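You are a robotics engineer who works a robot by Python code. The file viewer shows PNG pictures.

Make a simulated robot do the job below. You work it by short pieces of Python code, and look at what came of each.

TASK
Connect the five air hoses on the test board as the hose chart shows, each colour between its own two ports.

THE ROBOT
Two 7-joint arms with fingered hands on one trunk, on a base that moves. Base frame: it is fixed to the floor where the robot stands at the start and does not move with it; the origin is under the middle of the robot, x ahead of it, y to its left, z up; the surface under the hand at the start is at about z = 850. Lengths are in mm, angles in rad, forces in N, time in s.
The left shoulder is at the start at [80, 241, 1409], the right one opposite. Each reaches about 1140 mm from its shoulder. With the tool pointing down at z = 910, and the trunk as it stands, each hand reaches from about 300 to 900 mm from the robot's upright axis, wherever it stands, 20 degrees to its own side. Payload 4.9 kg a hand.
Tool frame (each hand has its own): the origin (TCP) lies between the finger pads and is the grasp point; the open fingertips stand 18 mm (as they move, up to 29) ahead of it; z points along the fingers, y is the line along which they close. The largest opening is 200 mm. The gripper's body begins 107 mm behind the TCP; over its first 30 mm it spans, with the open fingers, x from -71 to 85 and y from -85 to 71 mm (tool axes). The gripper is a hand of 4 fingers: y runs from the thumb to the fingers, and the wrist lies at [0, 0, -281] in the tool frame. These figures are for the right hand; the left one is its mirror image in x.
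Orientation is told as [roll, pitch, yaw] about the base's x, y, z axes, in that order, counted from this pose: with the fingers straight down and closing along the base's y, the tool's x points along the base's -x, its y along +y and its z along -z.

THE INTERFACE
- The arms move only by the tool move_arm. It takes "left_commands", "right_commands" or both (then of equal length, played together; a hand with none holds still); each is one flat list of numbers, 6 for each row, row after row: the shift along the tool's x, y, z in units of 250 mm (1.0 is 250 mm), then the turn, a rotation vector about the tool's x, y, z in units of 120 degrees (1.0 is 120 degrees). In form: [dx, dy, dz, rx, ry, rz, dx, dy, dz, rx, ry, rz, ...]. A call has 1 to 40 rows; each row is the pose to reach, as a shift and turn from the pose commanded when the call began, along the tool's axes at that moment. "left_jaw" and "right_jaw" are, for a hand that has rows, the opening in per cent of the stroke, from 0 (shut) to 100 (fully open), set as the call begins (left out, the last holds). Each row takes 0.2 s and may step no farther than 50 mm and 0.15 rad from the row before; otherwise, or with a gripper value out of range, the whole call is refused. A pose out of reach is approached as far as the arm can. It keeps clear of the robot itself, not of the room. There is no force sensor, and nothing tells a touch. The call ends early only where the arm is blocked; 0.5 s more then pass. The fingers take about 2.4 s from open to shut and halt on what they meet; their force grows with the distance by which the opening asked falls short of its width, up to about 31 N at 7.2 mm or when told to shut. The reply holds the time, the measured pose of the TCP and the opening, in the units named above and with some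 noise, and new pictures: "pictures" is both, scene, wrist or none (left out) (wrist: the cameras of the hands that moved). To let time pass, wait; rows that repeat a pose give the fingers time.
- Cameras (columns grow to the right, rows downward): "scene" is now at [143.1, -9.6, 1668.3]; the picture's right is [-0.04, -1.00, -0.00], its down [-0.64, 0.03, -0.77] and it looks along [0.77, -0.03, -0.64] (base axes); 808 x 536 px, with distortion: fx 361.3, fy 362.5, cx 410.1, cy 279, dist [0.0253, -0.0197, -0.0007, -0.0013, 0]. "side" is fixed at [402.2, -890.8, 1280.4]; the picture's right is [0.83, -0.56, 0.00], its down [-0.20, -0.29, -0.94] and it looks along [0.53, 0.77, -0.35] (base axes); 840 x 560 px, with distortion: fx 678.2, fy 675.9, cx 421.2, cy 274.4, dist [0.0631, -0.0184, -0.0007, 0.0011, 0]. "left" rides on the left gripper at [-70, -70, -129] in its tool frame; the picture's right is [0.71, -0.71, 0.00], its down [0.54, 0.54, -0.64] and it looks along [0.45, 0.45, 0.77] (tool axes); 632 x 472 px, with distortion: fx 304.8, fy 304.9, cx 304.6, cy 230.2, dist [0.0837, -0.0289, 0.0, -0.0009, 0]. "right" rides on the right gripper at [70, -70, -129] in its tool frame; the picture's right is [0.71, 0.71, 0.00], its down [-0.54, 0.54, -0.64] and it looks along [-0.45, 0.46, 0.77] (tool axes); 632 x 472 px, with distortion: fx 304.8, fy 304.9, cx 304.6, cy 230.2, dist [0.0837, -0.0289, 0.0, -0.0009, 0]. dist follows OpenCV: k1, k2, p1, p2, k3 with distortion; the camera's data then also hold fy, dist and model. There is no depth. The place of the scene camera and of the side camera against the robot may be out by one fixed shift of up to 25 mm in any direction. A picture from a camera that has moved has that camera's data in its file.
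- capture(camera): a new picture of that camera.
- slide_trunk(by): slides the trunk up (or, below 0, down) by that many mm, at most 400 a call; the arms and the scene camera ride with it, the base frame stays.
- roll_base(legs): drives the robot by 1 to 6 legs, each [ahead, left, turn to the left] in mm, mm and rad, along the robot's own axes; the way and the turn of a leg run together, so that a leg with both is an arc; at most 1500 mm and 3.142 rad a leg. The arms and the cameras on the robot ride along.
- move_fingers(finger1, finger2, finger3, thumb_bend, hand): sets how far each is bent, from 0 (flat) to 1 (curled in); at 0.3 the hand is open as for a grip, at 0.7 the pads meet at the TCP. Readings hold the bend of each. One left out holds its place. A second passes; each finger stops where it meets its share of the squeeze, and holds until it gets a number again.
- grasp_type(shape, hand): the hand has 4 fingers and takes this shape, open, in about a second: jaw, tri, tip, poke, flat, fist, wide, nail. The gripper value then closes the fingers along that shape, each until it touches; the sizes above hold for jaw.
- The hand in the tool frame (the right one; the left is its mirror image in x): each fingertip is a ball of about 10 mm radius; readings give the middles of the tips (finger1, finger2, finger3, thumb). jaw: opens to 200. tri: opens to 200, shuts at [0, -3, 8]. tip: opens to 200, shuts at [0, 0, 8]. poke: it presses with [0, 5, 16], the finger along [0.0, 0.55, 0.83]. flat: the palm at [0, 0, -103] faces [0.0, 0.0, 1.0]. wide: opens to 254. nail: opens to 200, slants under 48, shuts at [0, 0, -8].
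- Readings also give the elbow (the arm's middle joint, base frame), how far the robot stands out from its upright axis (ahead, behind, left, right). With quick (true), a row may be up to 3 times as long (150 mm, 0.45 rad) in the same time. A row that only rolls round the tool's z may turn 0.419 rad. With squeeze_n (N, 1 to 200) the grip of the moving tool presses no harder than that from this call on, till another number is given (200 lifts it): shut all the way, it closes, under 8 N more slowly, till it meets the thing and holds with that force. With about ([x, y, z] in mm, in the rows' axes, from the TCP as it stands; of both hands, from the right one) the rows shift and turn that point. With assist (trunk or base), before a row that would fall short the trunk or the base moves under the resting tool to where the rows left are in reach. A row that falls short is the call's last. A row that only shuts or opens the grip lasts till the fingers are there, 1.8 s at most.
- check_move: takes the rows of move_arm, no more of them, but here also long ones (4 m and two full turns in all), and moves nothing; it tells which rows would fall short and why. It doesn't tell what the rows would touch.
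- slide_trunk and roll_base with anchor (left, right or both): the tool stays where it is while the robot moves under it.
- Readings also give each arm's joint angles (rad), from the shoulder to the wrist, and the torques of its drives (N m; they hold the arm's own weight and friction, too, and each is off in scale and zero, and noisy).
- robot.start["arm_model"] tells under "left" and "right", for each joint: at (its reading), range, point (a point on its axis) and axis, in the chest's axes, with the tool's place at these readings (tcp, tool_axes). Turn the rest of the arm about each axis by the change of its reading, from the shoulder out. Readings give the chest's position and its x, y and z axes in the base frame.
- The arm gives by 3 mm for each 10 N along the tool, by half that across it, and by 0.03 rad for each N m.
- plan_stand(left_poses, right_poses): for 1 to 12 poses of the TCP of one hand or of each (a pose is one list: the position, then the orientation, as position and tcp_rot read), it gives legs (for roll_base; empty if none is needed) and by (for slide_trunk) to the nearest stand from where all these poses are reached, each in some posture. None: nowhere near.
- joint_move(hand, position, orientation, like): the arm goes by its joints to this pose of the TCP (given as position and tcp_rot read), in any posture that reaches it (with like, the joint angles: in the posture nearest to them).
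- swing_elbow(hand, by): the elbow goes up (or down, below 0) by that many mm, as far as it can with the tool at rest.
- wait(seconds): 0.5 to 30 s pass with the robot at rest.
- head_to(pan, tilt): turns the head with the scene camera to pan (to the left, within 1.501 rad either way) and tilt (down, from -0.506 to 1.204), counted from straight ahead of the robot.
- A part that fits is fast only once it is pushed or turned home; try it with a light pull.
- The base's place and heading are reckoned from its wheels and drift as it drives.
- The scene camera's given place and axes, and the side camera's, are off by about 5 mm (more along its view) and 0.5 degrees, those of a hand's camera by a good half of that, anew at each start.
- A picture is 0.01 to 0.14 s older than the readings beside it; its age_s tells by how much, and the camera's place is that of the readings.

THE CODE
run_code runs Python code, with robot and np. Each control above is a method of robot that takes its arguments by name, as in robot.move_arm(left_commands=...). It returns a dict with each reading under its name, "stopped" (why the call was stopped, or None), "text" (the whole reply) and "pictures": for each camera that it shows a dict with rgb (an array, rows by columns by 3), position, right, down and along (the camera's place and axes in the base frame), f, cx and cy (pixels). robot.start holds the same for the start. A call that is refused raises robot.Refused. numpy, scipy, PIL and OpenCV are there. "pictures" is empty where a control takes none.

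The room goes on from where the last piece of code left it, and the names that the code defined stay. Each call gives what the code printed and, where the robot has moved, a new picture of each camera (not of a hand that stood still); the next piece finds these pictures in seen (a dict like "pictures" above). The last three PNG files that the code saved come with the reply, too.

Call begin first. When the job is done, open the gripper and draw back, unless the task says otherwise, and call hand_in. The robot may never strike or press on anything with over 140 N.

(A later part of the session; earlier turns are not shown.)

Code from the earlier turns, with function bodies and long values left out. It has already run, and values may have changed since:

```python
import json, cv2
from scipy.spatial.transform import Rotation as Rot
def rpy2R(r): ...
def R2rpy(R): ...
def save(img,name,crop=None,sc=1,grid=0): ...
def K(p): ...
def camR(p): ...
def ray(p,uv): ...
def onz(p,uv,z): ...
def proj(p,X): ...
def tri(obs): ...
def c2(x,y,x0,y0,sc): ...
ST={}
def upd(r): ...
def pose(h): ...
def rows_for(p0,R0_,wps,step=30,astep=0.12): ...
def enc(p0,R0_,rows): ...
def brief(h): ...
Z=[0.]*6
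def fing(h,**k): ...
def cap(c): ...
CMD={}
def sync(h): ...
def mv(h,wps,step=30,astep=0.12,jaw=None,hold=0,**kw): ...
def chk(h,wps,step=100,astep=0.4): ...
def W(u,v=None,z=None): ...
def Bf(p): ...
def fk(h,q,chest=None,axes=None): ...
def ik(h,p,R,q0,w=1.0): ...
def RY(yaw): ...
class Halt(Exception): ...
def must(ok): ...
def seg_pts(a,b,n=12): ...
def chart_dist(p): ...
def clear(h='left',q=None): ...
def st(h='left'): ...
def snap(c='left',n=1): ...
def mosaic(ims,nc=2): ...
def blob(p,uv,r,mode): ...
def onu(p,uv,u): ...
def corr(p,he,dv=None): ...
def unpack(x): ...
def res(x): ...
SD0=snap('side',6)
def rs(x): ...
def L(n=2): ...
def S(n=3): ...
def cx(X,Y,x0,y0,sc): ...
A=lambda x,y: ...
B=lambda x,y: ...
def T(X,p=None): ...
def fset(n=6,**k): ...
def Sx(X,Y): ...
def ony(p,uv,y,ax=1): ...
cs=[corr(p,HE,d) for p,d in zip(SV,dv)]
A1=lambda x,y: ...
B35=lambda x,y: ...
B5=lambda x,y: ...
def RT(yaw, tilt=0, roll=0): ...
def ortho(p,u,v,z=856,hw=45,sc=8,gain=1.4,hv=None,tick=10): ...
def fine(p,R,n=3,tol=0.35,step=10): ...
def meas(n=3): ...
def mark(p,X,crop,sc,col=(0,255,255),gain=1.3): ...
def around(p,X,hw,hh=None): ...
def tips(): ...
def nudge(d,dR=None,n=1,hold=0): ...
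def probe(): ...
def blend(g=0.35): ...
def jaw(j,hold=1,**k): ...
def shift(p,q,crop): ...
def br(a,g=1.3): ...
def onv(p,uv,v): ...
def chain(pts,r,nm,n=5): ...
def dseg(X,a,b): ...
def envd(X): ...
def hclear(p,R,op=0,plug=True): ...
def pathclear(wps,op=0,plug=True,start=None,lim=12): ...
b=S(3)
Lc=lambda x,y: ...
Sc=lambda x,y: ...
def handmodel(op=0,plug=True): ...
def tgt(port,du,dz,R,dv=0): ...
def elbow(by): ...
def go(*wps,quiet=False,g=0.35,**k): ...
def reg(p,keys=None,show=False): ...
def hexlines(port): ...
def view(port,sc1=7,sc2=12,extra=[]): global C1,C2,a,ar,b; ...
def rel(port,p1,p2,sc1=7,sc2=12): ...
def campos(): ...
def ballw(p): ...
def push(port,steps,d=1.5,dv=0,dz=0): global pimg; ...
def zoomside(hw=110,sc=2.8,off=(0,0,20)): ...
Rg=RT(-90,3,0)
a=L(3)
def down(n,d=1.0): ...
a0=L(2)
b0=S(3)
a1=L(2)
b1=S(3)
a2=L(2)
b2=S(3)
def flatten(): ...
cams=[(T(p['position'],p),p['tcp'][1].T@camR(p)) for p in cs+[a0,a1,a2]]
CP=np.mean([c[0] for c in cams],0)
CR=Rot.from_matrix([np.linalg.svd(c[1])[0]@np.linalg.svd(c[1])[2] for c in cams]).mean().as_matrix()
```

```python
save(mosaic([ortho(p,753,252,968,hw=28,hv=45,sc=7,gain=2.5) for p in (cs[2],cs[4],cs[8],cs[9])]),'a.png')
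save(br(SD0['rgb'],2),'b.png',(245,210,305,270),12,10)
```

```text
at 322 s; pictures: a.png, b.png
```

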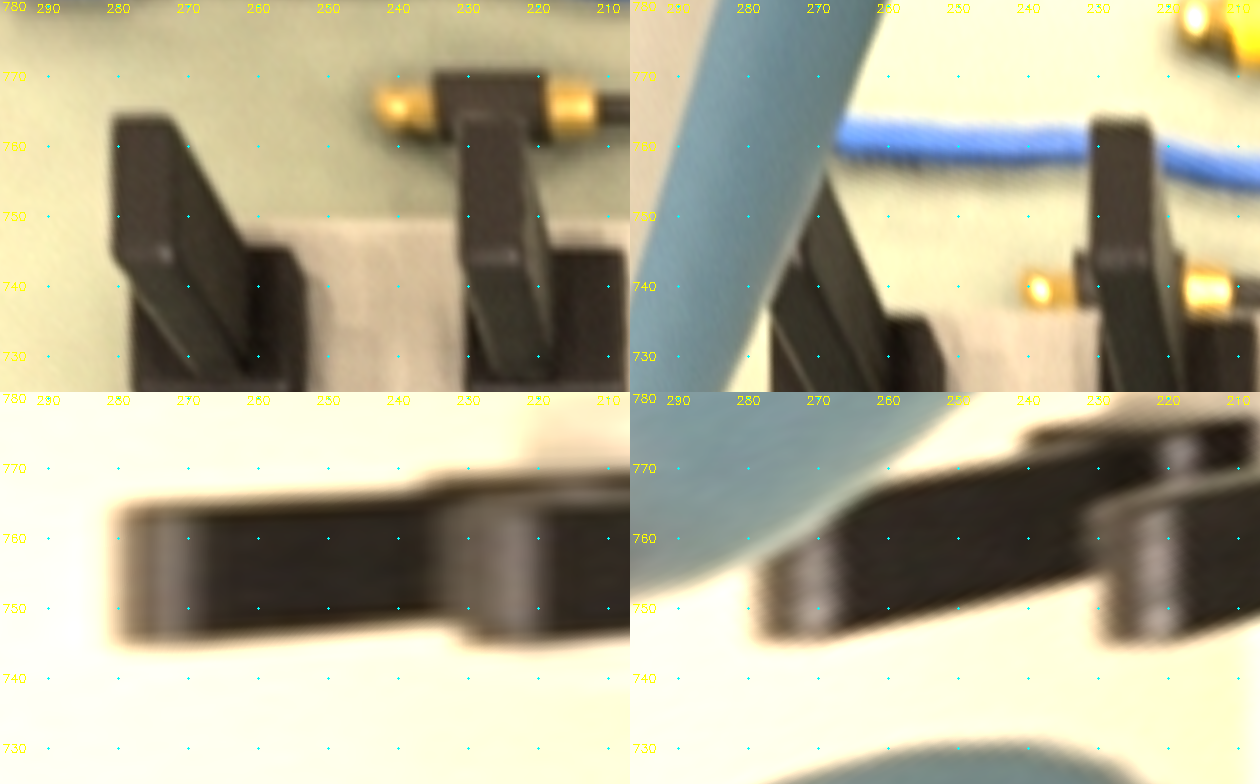

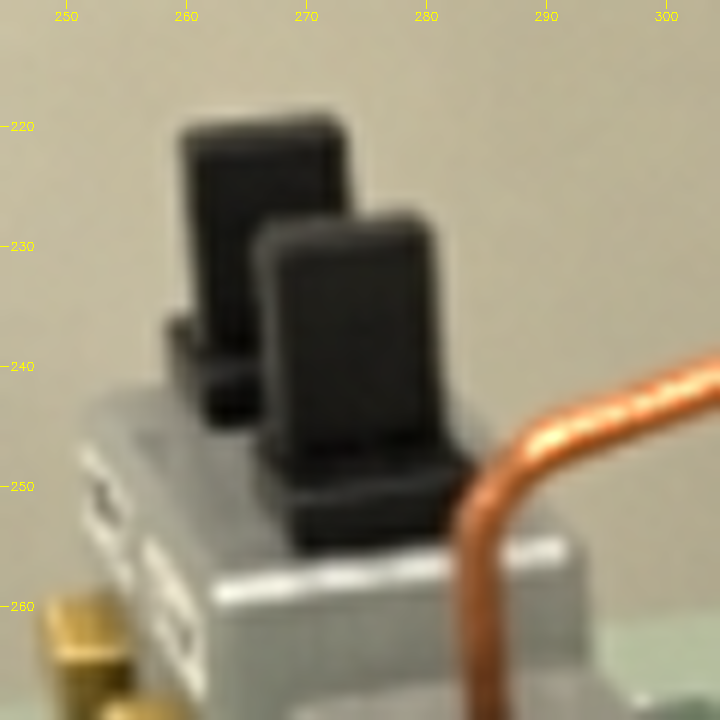

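```python
BALL=np.array([-25.8,0.3,14.5])
Rp=RT(-180,5,0)
go(((890,-220,1000),Rg),((870,-50,1130),RT(-110,3)),((800,180,1130),RT(-150,4)),step=20)
print(ik('left',W(755,226.5,990),Rp,np.array(ST['left_joint angles'])))
```

```text
uvz [ 798.6  180.7 1130.6] rpy [   0.2   -3.9 -149.7] q [-0.72  1.31  1.57  1.97 -1.36 -1.72 -2.29] elb [ 642. -183. 1379.] {'fore': 213, 'upper': 198, 'wrist': 260, 'palm': 208, 'cam': 223} t 329.9
(array([-0.711,  1.057,  1.717,  1.909, -1.123, -1.642, -2.805]), np.float64(0.002877261220765217), array([ 607.495, -151.071, 1273.215]))
at 330 s; pictures: scene, left, side
```

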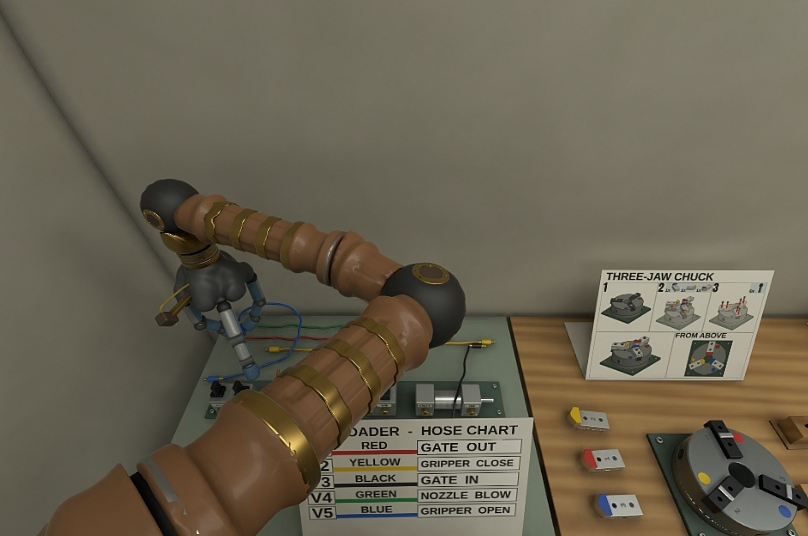

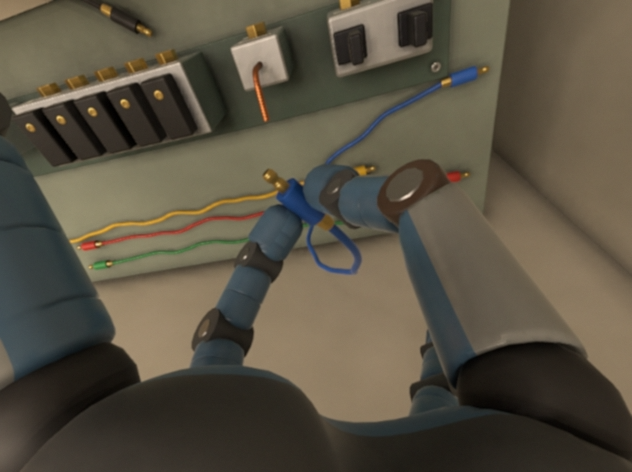

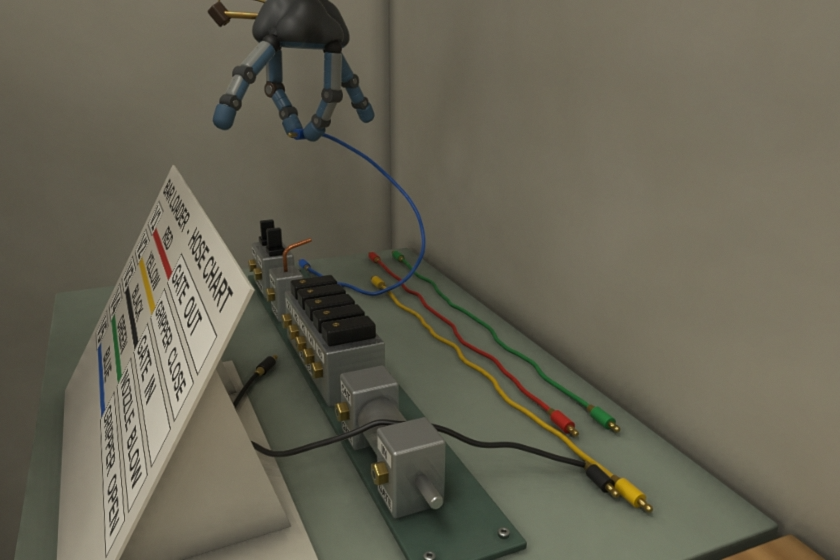

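```python
pth=[((850,80,1280),RT(-120,3)),((880,0,1400),RT(-80,3)),((880,-30,1470),RT(-40,3))]
chk('left',[(W(x[0]),x[1]) for x in pth+[((880,-150,1470),RT(30,3)),((885,-150,1470),RT(90,3))]])
go(*pth,step=18)
```

```text
left hand would fall short: row 11, 12, 13 (row 11: the arm would meet the robot's body; short by 0.0 mm and 1.257 rad; another posture of the arm reaches the last pose; with assist the robot looks for a place from which the rows are in reach)
left fingertips at the last pose, as now bent (base frame): [[869.0, -164.0, 1487.0], [831.0, -297.0, 1462.0], [821.0, -438.0, 1470.0], [860.0, -302.0, 1462.0]]
uvz [ 878.5  -30.5 1469.4] rpy [ -0.2  -3.  -39.9] q [-1.    1.86  1.28  1.69 -1.84 -1.81  0.11] elb [ 553. -266. 1639.] {'fore': 475, 'upper': 426, 'wrist': 534, 'palm': 472, 'cam': 528} t 337.0
at 337 s; pictures: scene, left, side
```

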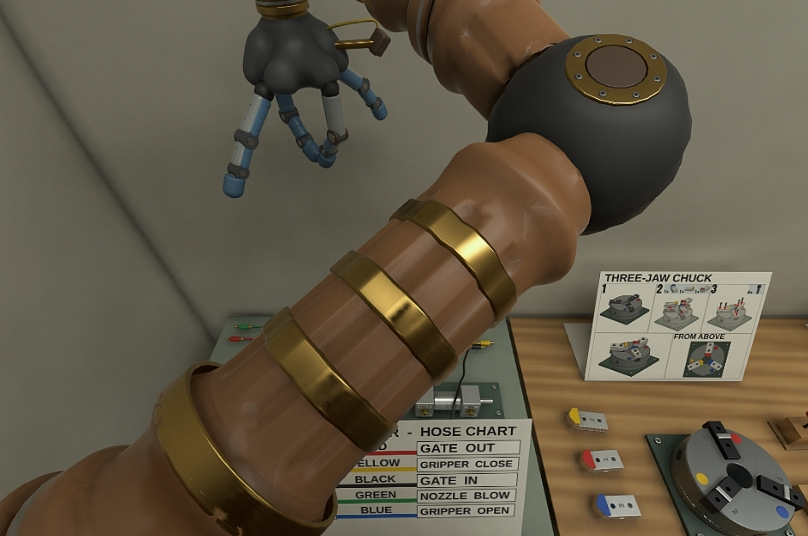

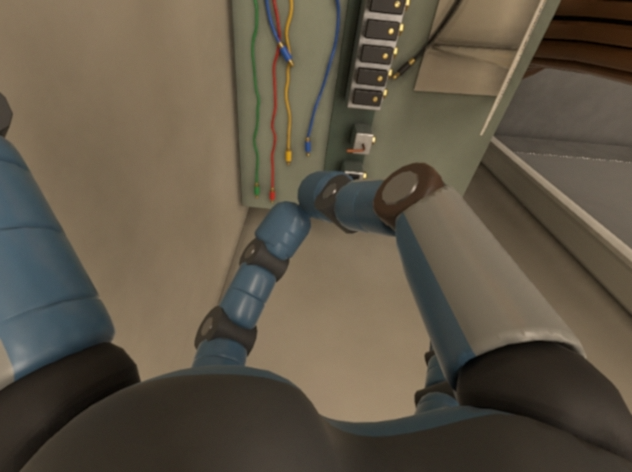

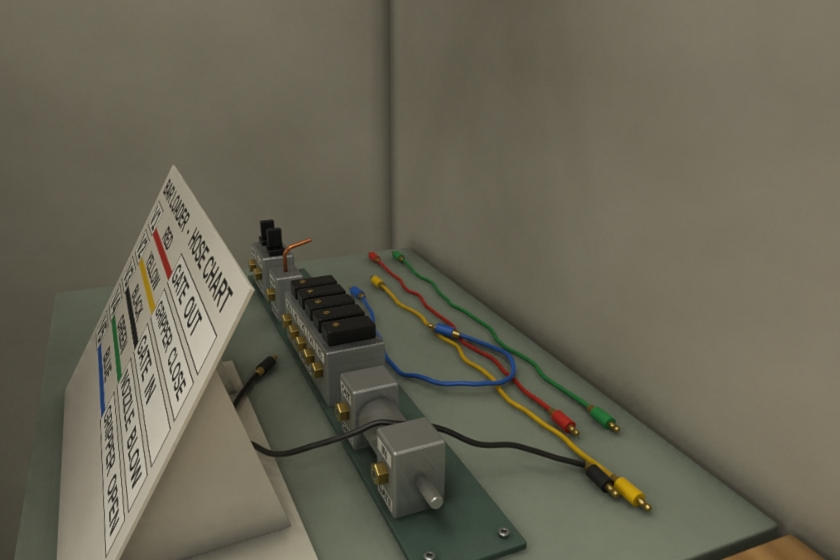

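```python
jaw(12,8,squeeze_n=10)
go(((880,20,1300),RT(0,0)),((890,60,1080),RT(60,0)),((890,60,1060),RT(90,0)))
a=L(3); save(ortho(a,915,-10,857,hw=110,hv=210,sc=3,tick=20),'a.png')
go(((890,170,1040),RT(90,0)))
a1=L(3); save(ortho(a1,885,160,857,hw=60,hv=80,sc=6),'b.png')
```

```text
w 23.9 [0.0, 0.65, 0.0, 0.65] [[-146.1, 0.4, -12.5], [0.1, 22.0, 7.9], [145.3, -0.4, -12.7], [0.2, -21.7, 8.1]]
uvz [ 890.9   60.4 1060.4] rpy [-0.  -0.2 90.2] q [-0.84  1.43  1.8   1.73 -1.39 -1.37  2.22] elb [ 610. -234. 1431.] {'fore': 246, 'upper': 248, 'wrist': 251, 'palm': 209, 'cam': 337} t 344.6
uvz [ 889.4  170.1 1039.6] rpy [-0.1 -0.1 90.1] q [-0.65  1.4   1.81  1.69 -1.36 -1.36  2.06] elb [ 660. -162. 1415.] {'fore': 241, 'upper': 235, 'wrist': 273, 'palm': 235, 'cam': 377} t 345.9
at 346 s; pictures: scene, left, side, a.png, b.png
```

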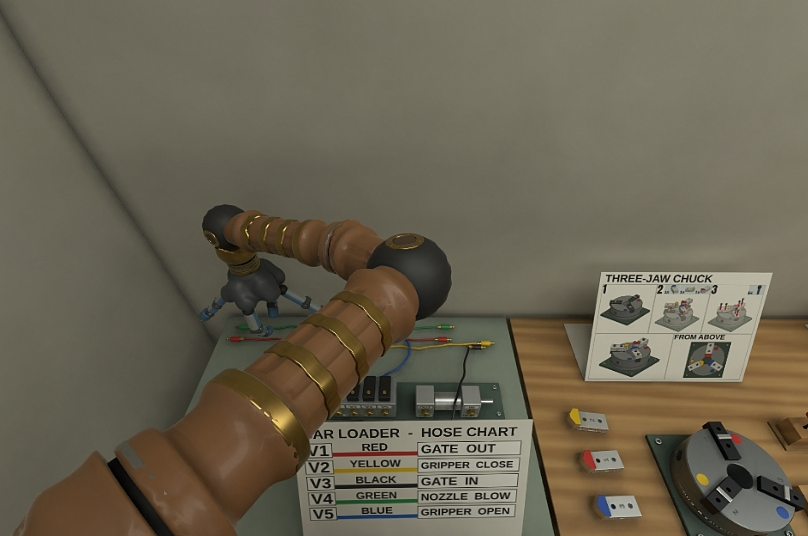

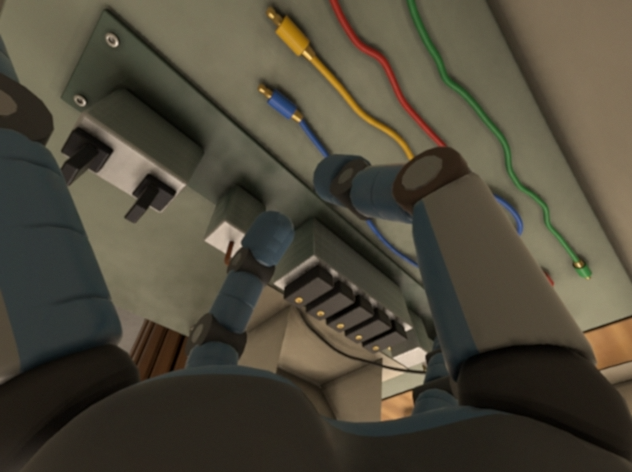

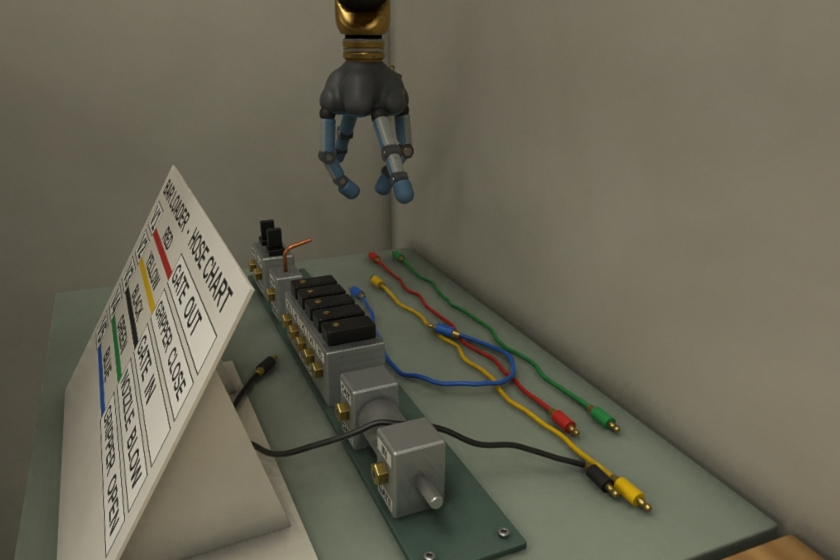

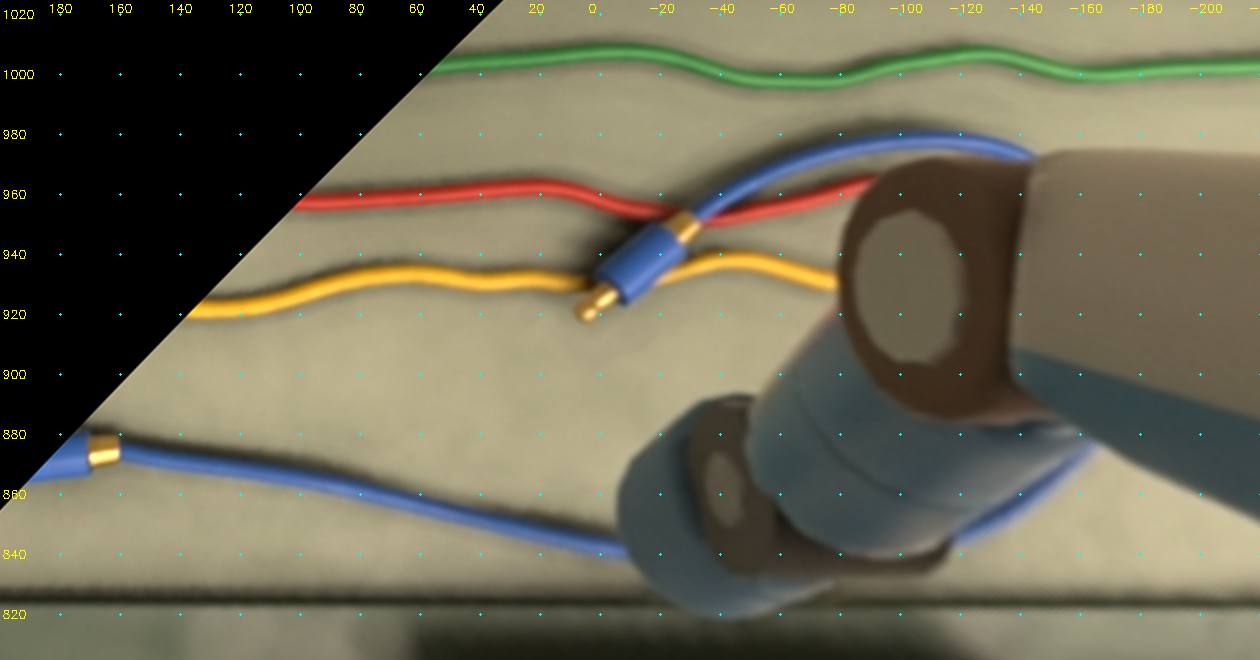

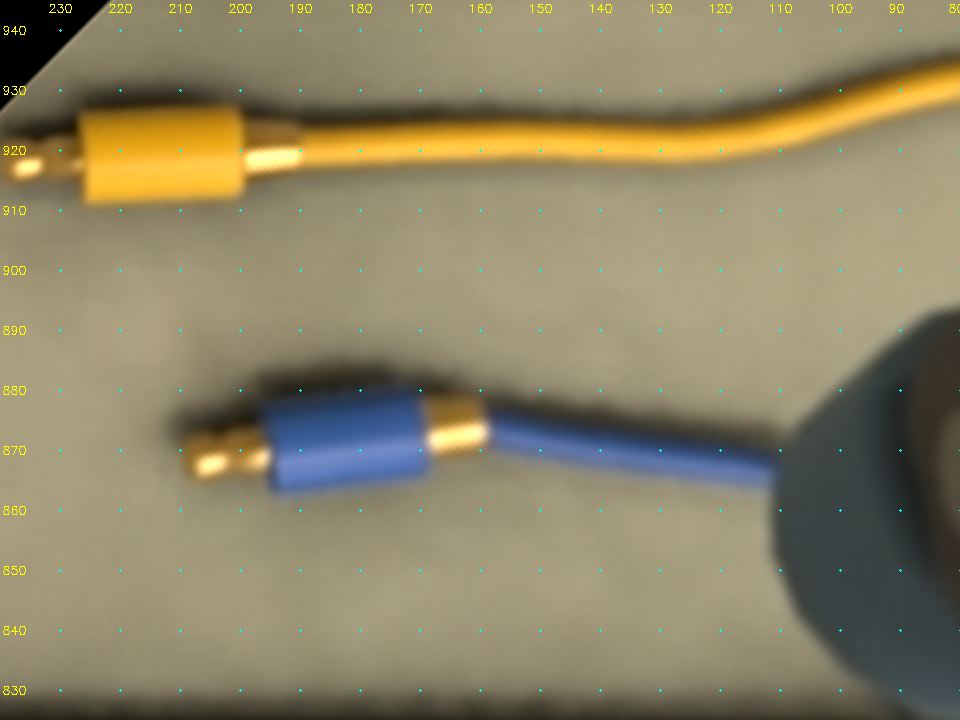

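```python
def pick(u,v,yaw,tilt=0,roll=0,sq=12,zc=866.8,op=None,z0=915):
    global Rg
    Rg=RT(yaw,tilt,roll); c=np.array([u,v,0.])-Bf(Rg[:,2]*8)*[1,1,0]
    go(((c[0],c[1],z0),Rg),step=18,quiet=True)
    go(((c[0],c[1],888),Rg),((c[0],c[1],878),Rg),((c[0],c[1],873),Rg),step=8,quiet=True)
    nudge((0,0,zc-Bf(CMD['left'][0])[2]),n=3,hold=1); st(); print(ST['left_fingertips'])
def shut(sq=12):
    global a0,a1,a2
    a0=L(1)
    jaw(0,7,squeeze_n=sq); a1=L(1)
    nudge((0,0,8),n=2,hold=1); nudge((0,0,22),n=3,hold=1); print(ST['left_fingertips'],ST['left_bend'])
    a2=L(2); strip([a0,a1,a2])
def strip(ims,name='a.png',n=None):
    save(mosaic([np.clip(cv2.resize(x['rgb'][130:270,230:370]*1.25,(420,420),interpolation=cv2.INTER_CUBIC),0,255) for x in ims],n or min(3,len(ims))),name)
pick(872.0,182,96.7)
shut()
```

```text
uvz [872.8 181.9 870.3] rpy [-0.2  0.  96.5] q [-0.58  1.19  1.96  1.48 -1.19 -1.17  2.2 ] elb [ 652. -124. 1326.] {'fore': 132, 'upper': 143, 'wrist': 251, 'palm': 246, 'cam': 381} t 351.2
[[-146.1, 0.4, -12.5], [0.0, 20.7, 8.1], [145.3, -0.4, -12.7], [0.2, -21.7, 8.1]]
w 13.6 [0.22, 0.69, 0.22, 0.67] [[-121.1, 0.3, 3.4], [-0.1, 14.5, 6.7], [121.6, 0.1, 3.9], [0.0, -12.4, 7.2]]
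[[-114.6, -0.1, 5.8], [-0.1, 14.5, 6.7], [115.2, 0.4, 5.9], [0.1, -14.3, 7.7]] [0.27, 0.69, 0.26, 0.67]
at 355 s; pictures: scene, left, side, a.png
```

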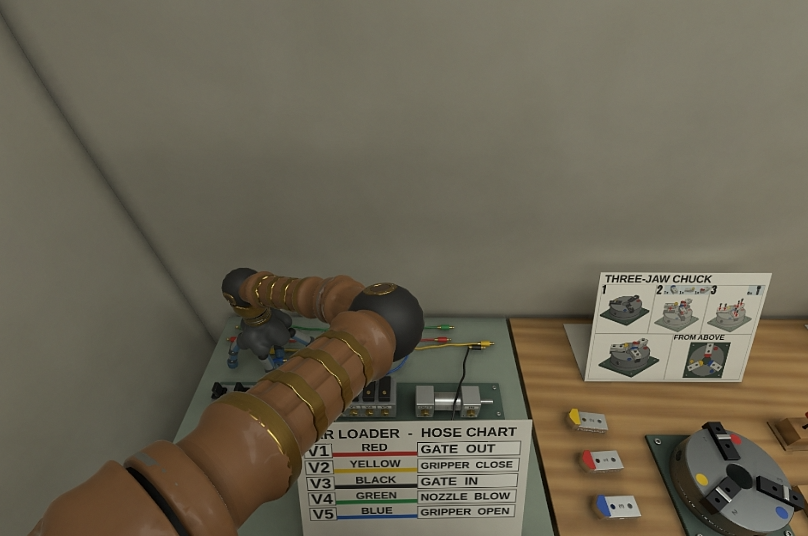

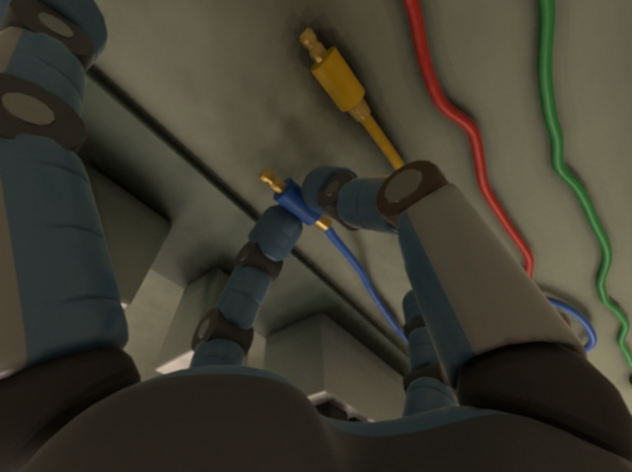

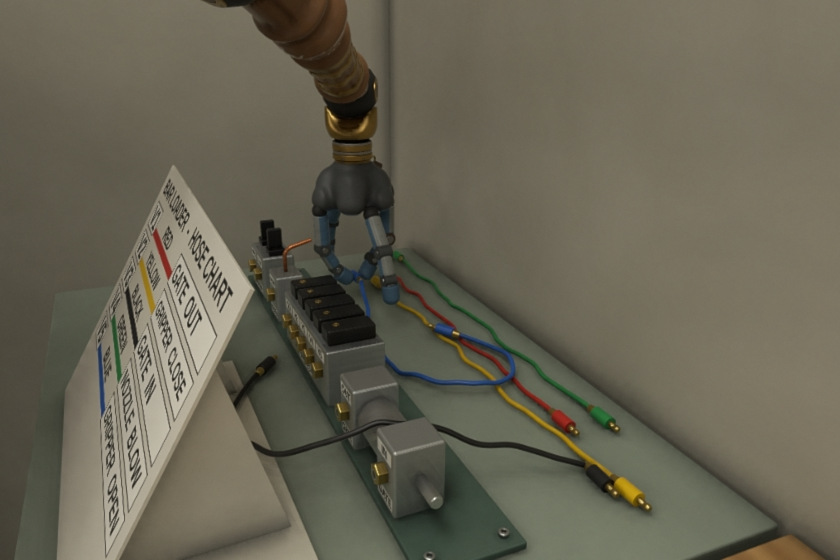

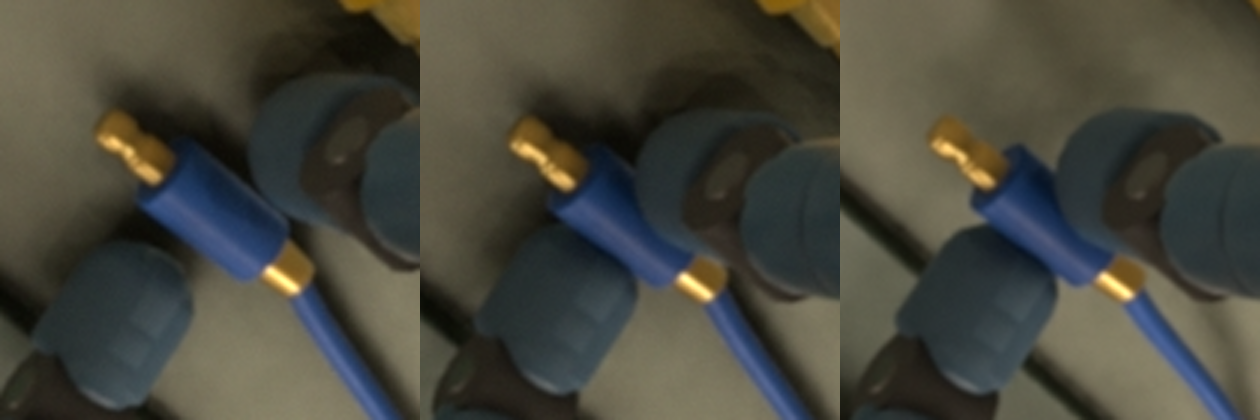

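```python
PAD=np.array([754.3,226.5,968.0])
Rp=RT(0,5,0)
def overpad(dz,R=None):
    R=Rp if R is None else R
    return (PAD+[0,0,7+dz]-Bf(R@np.array([0,0,13.2])),R)
go(((865,180,1030),RT(90,0)),((790,215,1035),RT(30,3)),overpad(40),overpad(15),overpad(5),step=12,astep=0.08)
def padview():
    global a,b,C1,C2
    a=L(2);b=S(5); X=[W(PAD+[i*9.75,j*4.5,0]) for i in(-1,1) for j in(-1,1)]
    C1=(230,130,370,270);C2=around(b,W(PAD+[0,0,10]),35)
    save(np.hstack([mark(a,X,C1,5,gain=1.5),mark(b,X,C2,10,gain=1.8)]),'a.png');print(C2)
padview()
```

```text
uvz [753.1 226.8 994.9] rpy [ 0.1 -5.  -0.1] q [-0.74  1.1   1.82  2.05 -0.96 -1.56  0.2 ] elb [ 609. -167. 1292.] {'fore': 120, 'upper': 108, 'wrist': 189, 'palm': 157, 'cam': 204} t 364.7
(238, 187, 308, 257)
at 365 s; pictures: scene, left, side, a.png
```

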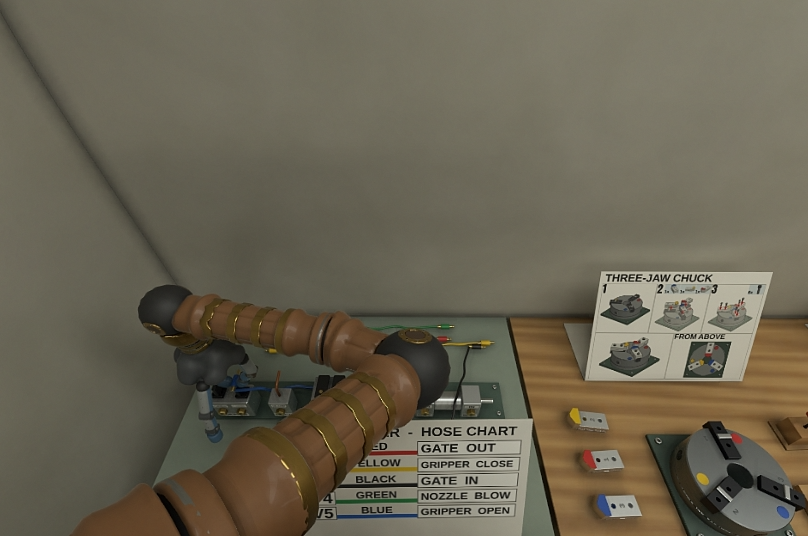

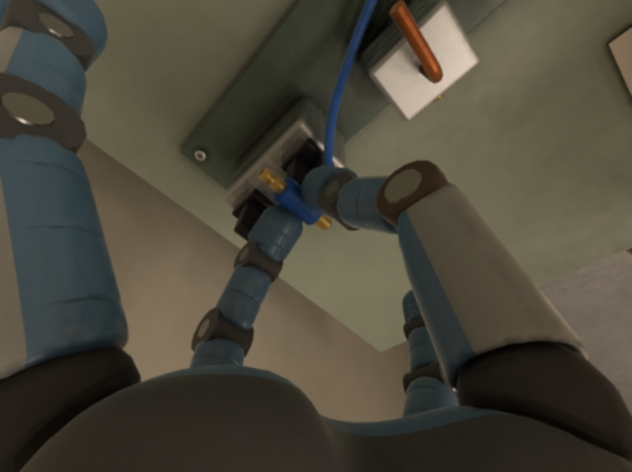

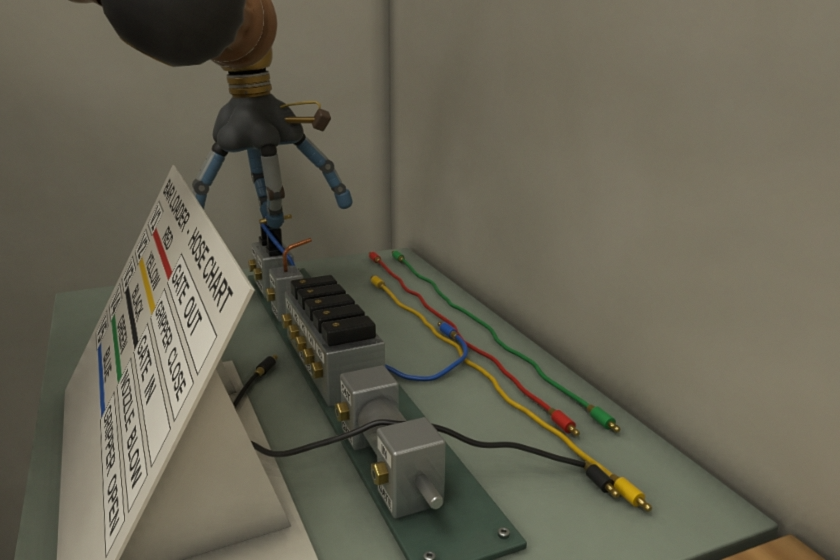

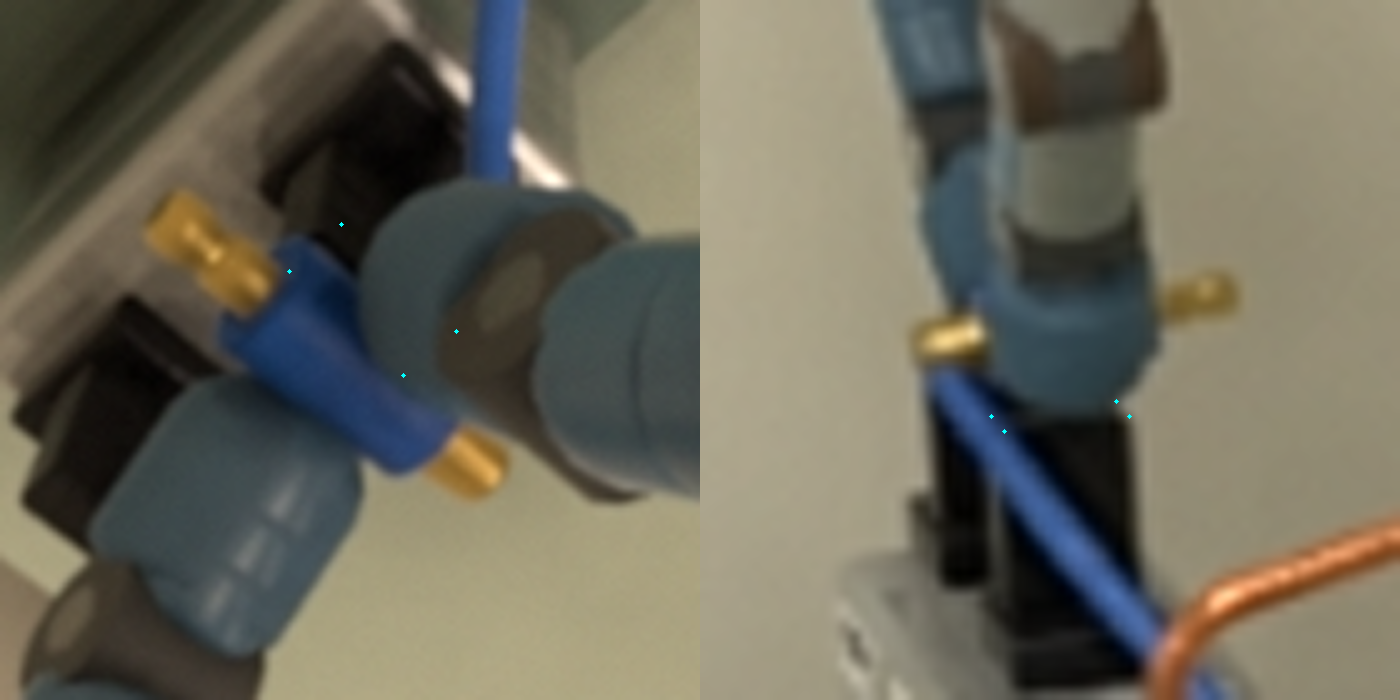

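```python
def trackball(ref,cur,c,hw=11):
    x0,y0=int(c[0])-hw,int(c[1])-hw
    f=lambda p:np.clip(p['rgb'][...,0]-p['rgb'][...,2]-25,0,45).astype(np.float32)
    M=np.array([[1,0,x0],[0,1,y0]],np.float32)
    r=cv2.matchTemplate(f(cur)[y0-15:y0+2*hw+15,x0-15:x0+2*hw+15],f(ref)[y0:y0+2*hw,x0:x0+2*hw],cv2.TM_CCOEFF_NORMED); j,i=np.unravel_index(r.argmax(),r.shape); M[:,2]+=[i-15,j-15]
    try: _,M=cv2.findTransformECC(f(ref)[y0:y0+2*hw,x0:x0+2*hw],f(cur),M,cv2.MOTION_TRANSLATION,(3,60,1e-5),None,3)
    except Exception as e: pass
    return (M[:,2]-[x0,y0]).round(2),round(float(r.max()),2)
ref=a; ims=[a]
for i in range(7):
    nudge((0,0,-1.5),hold=1); c=L(1); ims.append(c)
    print(Bf(CMD['left'][0]).round(1),Bf(pose('left')[0]).round(1),ST['left_fingertips'][1],ST['left_fingertips'][3],*trackball(ref,c,(270,179)))
padview(); strip([ims[0],ims[4],ims[7]],'b.png')
```

```text
[753.1 226.6 992.3] [754.1 226.2 991.9] [-0.1, 14.5, 6.7] [0.1, -13.1, 6.8] [-0.   -0.02] 1.0
[753.1 226.6 990.8] [754.1 226.5 991.3] [-0.1, 14.5, 6.7] [0.1, -13.1, 6.8] [0.   0.02] 1.0
[753.1 226.6 989.3] [754.  226.5 988.8] [-0.1, 14.5, 6.7] [0.1, -13.1, 6.8] [ 0.05 -0.03] 1.0
[753.1 226.6 987.8] [753.9 225.9 987.9] [-0.1, 14.5, 6.7] [0.1, -13.1, 6.8] [0.09 0.03] 0.99
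[753.1 226.6 986.3] [753.7 226.7 987.3] [-0.1, 14.5, 6.7] [0.1, -13.1, 6.8] [ 0.06 -0.45] 0.99
[753.1 226.6 984.8] [753.5 225.6 985.9] [-1.1, 14.0, 6.8] [0.1, -13.1, 6.8] [ 0.46 -1.82] 0.99
[753.1 226.6 983.3] [753.2 225.6 985.7] [-1.1, 14.0, 6.8] [0.1, -13.1, 6.8] [ 0.28 -2.11] 0.99
(238, 187, 308, 257)
at 368 s; pictures: scene, left, side, a.png, b.png
```

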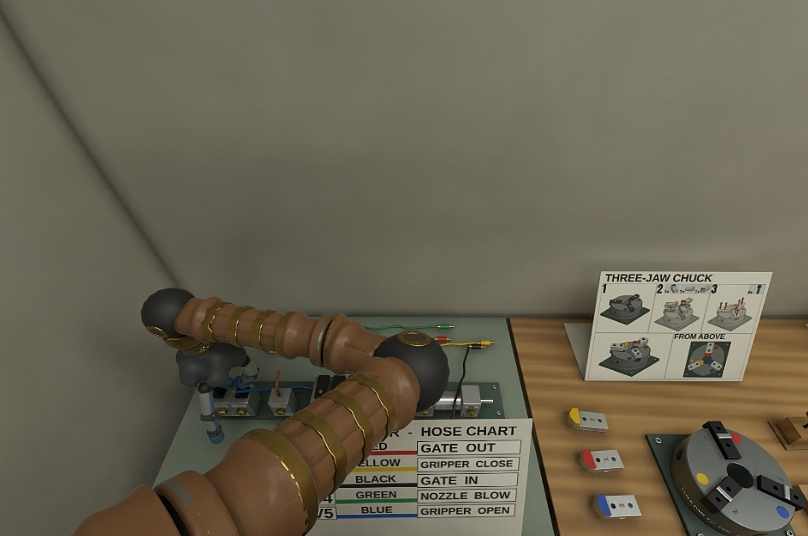

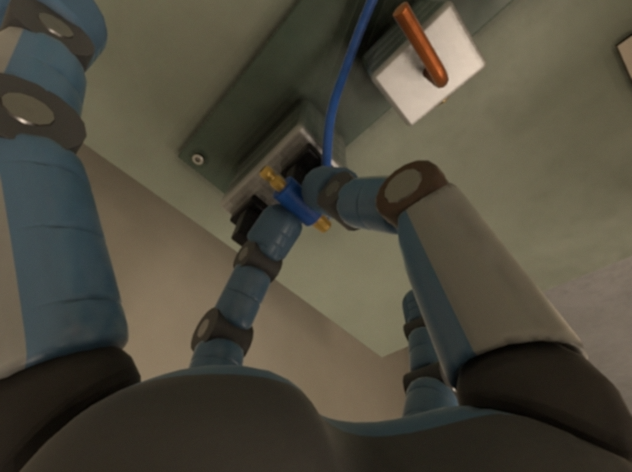

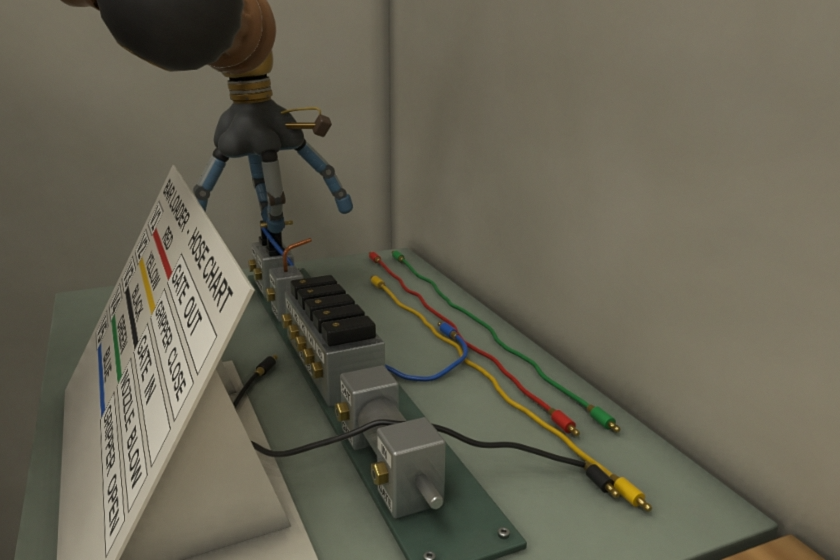

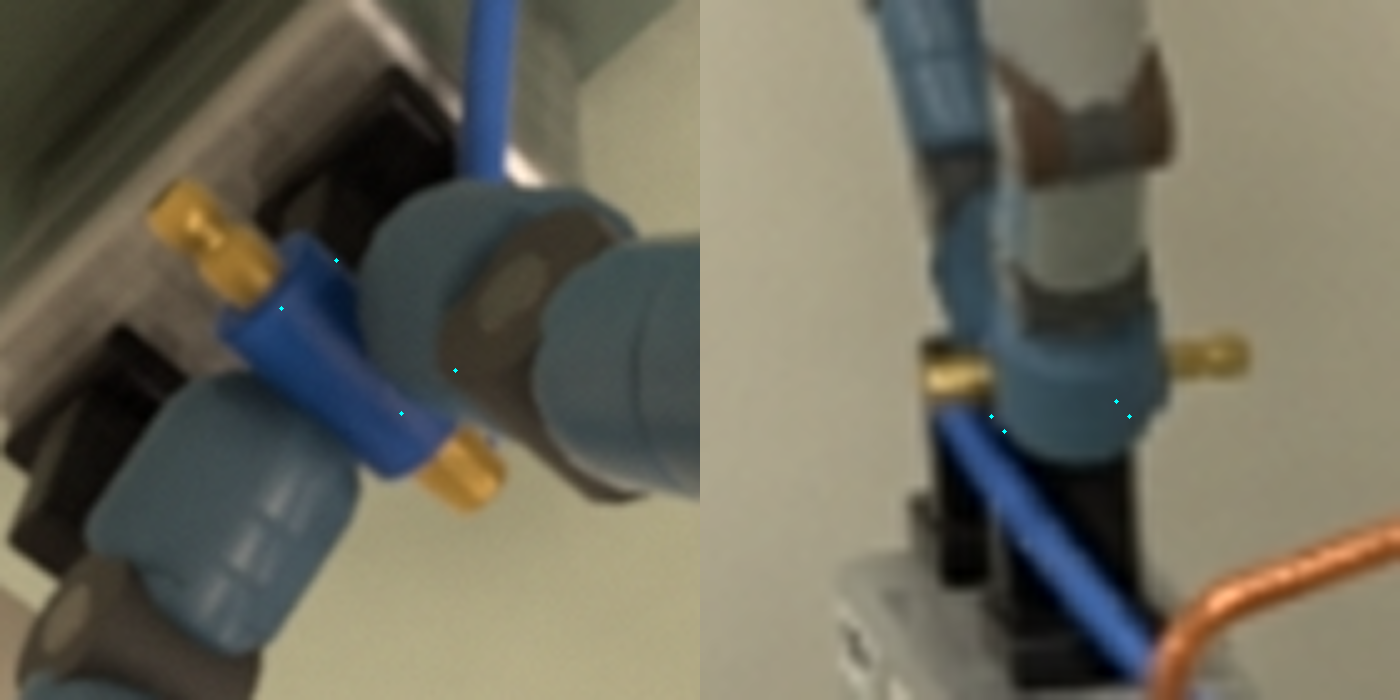

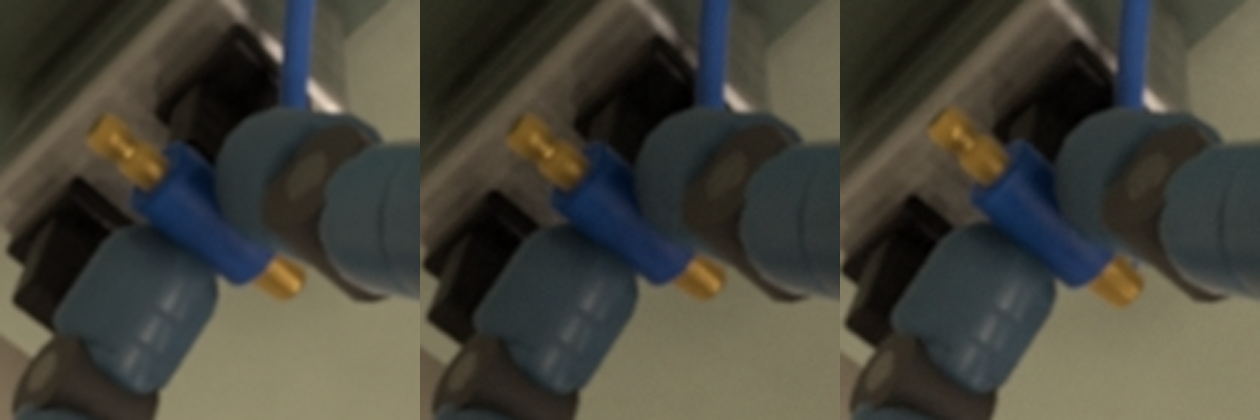

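```python
ref=a; ims=[a]
def rep(): 
    c=L(1); ims.append(c); print(Bf(CMD['left'][0]).round(1),Bf(pose('left')[0]).round(1),ST['left_fingertips'][1],ST['left_fingertips'][3],ST['left_gripper_width'],*trackball(ref,c,(270,177)))
upd(robot.move_arm(left_commands=Z*5,squeeze_n=4)); rep()
upd(robot.move_arm(left_commands=Z*5,squeeze_n=2.5)); rep()
for i in range(2):
    nudge((0,0,-1.2),hold=2); rep()
padview(); strip([ims[0],ims[2],ims[4]],'b.png')
```

```text
[753.1 226.6 983.3] [753.6 225.6 985.4] [-0.2, 15.1, 6.6] [0.1, -14.2, 7.4] 13.6 [0.3  0.52] 0.99
[753.1 226.6 983.3] [753.1 226.1 985.9] [-0.4, 15.5, 6.1] [0.1, -14.2, 7.4] 13.7 [-0.75  0.98] 1.0
[753.1 226.6 982.1] [754.  226.5 984.8] [-0.4, 15.5, 6.1] [0.1, -14.2, 7.4] 13.8 [-0.96  2.03] 1.0
[753.1 226.6 980.9] [754.2 226.4 981.5] [-0.4, 15.5, 6.1] [0.3, -15.3, 7.2] 13.8 [-1.8   4.31] 0.99
(238, 187, 308, 257)
at 372 s; pictures: scene, left, side, a.png, b.png
```

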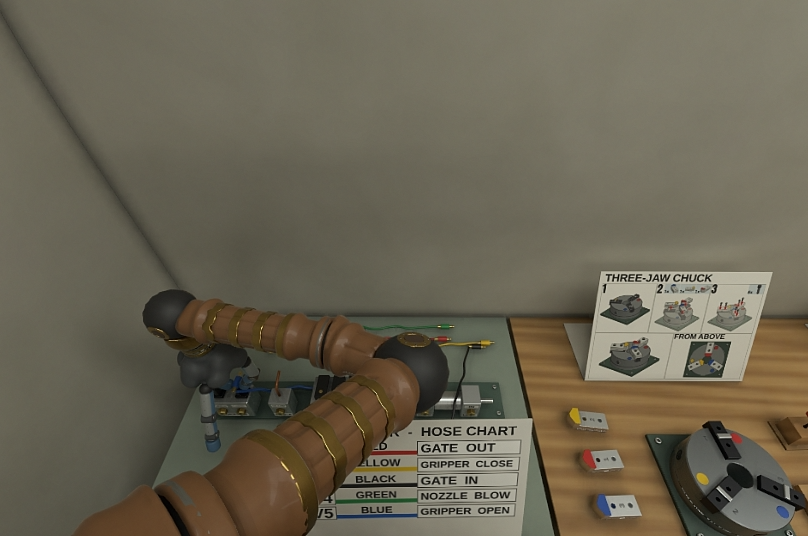

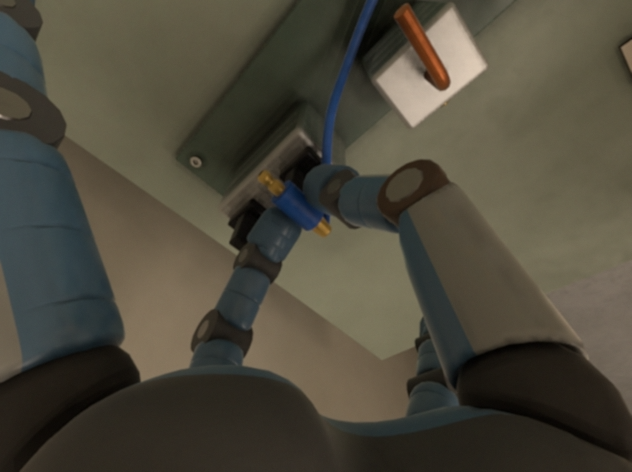

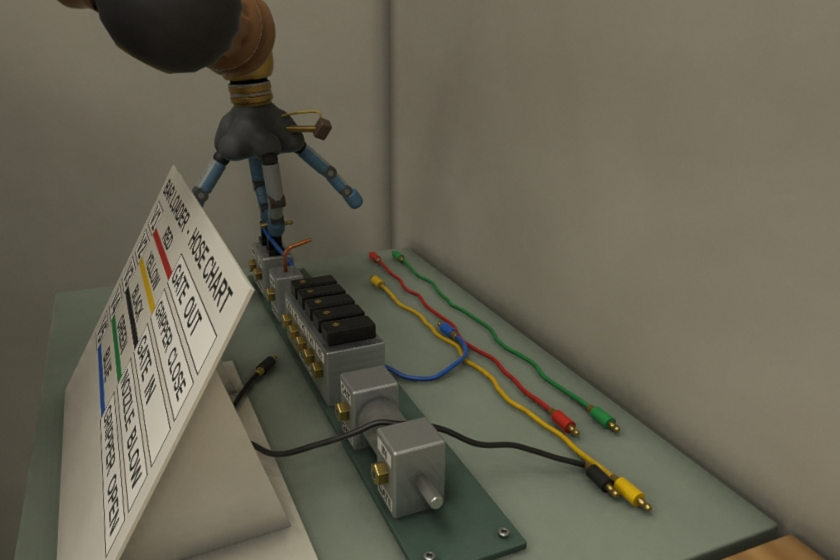

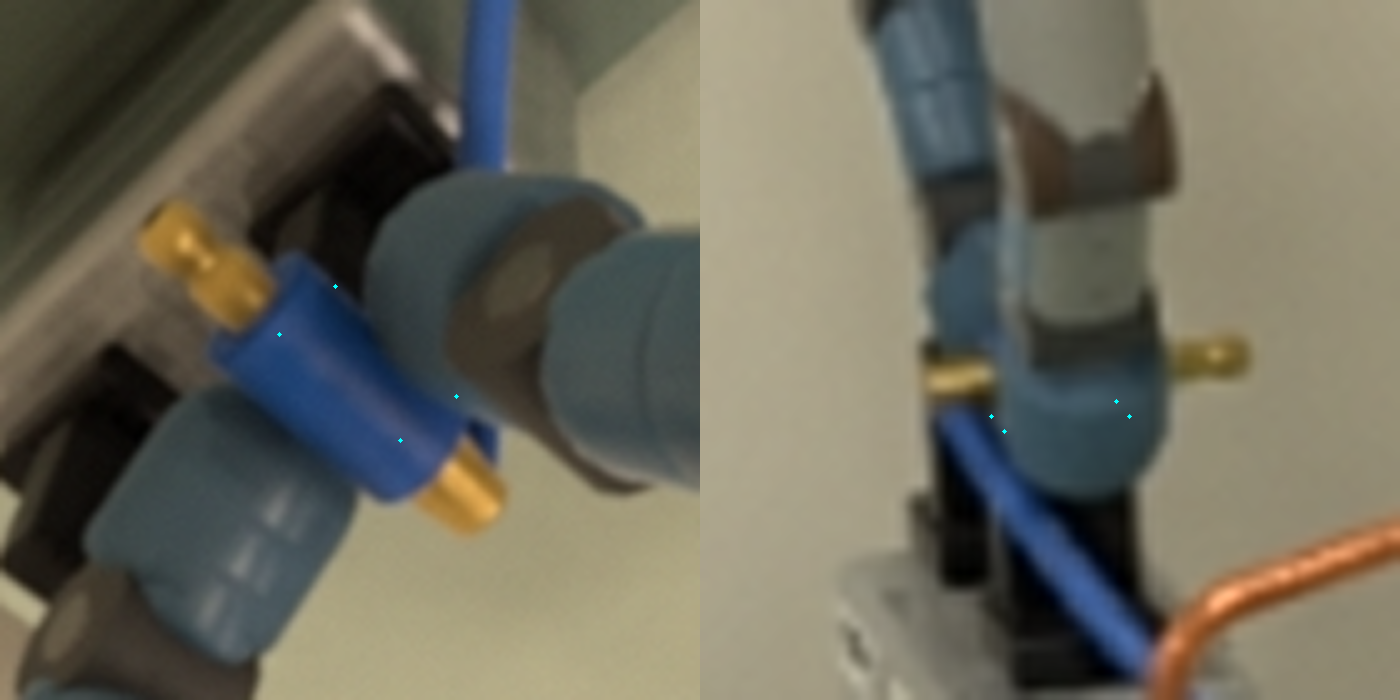

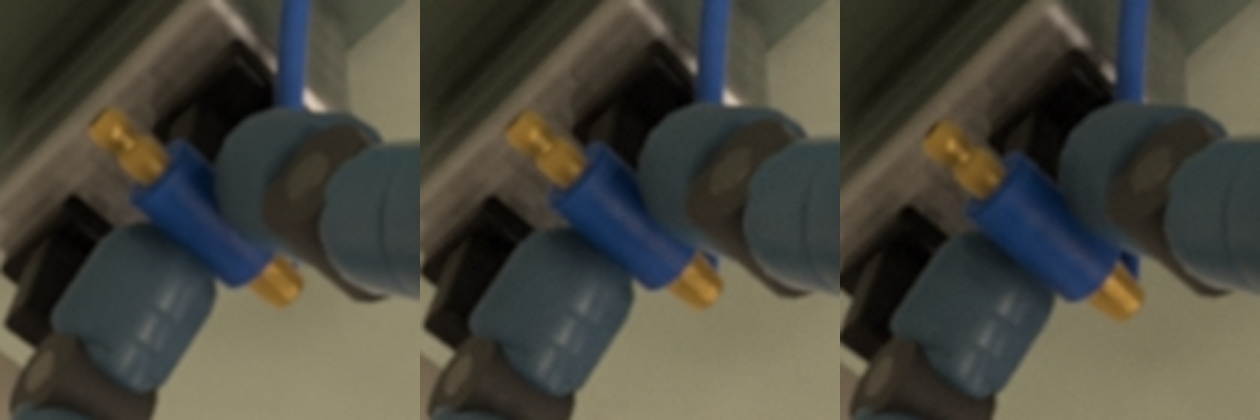

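```python
ref=a; ims=[a]
def rep(c0=(268,182)): 
    c=L(1); ims.append(c); print(Bf(CMD['left'][0]).round(1),Bf(pose('left')[0]).round(1),ST['left_fingertips'],ST['left_gripper_width'],*trackball(ref,c,c0))
upd(robot.move_arm(left_commands=Z*6,squeeze_n=10)); rep()
upd(robot.move_arm(left_commands=Z*6,squeeze_n=20)); rep()
nudge((0,0,12),n=3,hold=1); rep()
nudge((0,0,40),n=4,hold=1); rep()
flatten(); rep()
strip([ims[0],ims[2],ims[5]],'b.png')
```

```text
[753.1 226.6 980.9] [754.1 226.4 981.5] [[-116.4, -0.2, 5.3], [-0.2, 15.1, 6.7], [115.4, -0.2, 6.0], [0.1, -13.9, 8.3]] 12.2 [-0.02  0.16] 1.0
[753.1 226.6 980.9] [753.4 226.6 981.7] [[-115.5, -0.5, 5.6], [-0.2, 15.1, 6.7], [116.2, 0.0, 6.6], [-0.2, -12.6, 7.4]] 13.0 [-0.59  0.78] 0.99
[753.1 226.6 992.9] [752.4 226.2 991.5] [[-115.5, -0.5, 5.6], [-0.2, 15.1, 6.7], [116.2, 0.0, 6.6], [-0.2, -12.6, 7.4]] 13.0 [-0.45  0.68] 0.99
[ 753.1  226.6 1032.9] [ 752.8  226.7 1032.4] [[-115.5, 0.7, 6.4], [-0.2, 15.1, 6.7], [116.2, 0.0, 6.6], [-0.2, -12.6, 7.4]] 13.0 [-0.4   0.45] 0.98
[0.11, 0.69, 0.1, 0.68] [[-137.8, 0.0, -8.1], [-0.2, 15.1, 6.7], [138.8, -0.1, -9.0], [-0.2, -12.6, 7.4]]
[ 753.1  226.6 1032.9] [ 752.8  226.6 1032.4] [[-137.8, 0.0, -8.1], [-0.2, 15.1, 6.7], [138.8, -0.1, -9.0], [-0.2, -12.6, 7.4]] 124.5 [-0.43  0.37] 0.99
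at 384 s; pictures: scene, left, side, b.png
```

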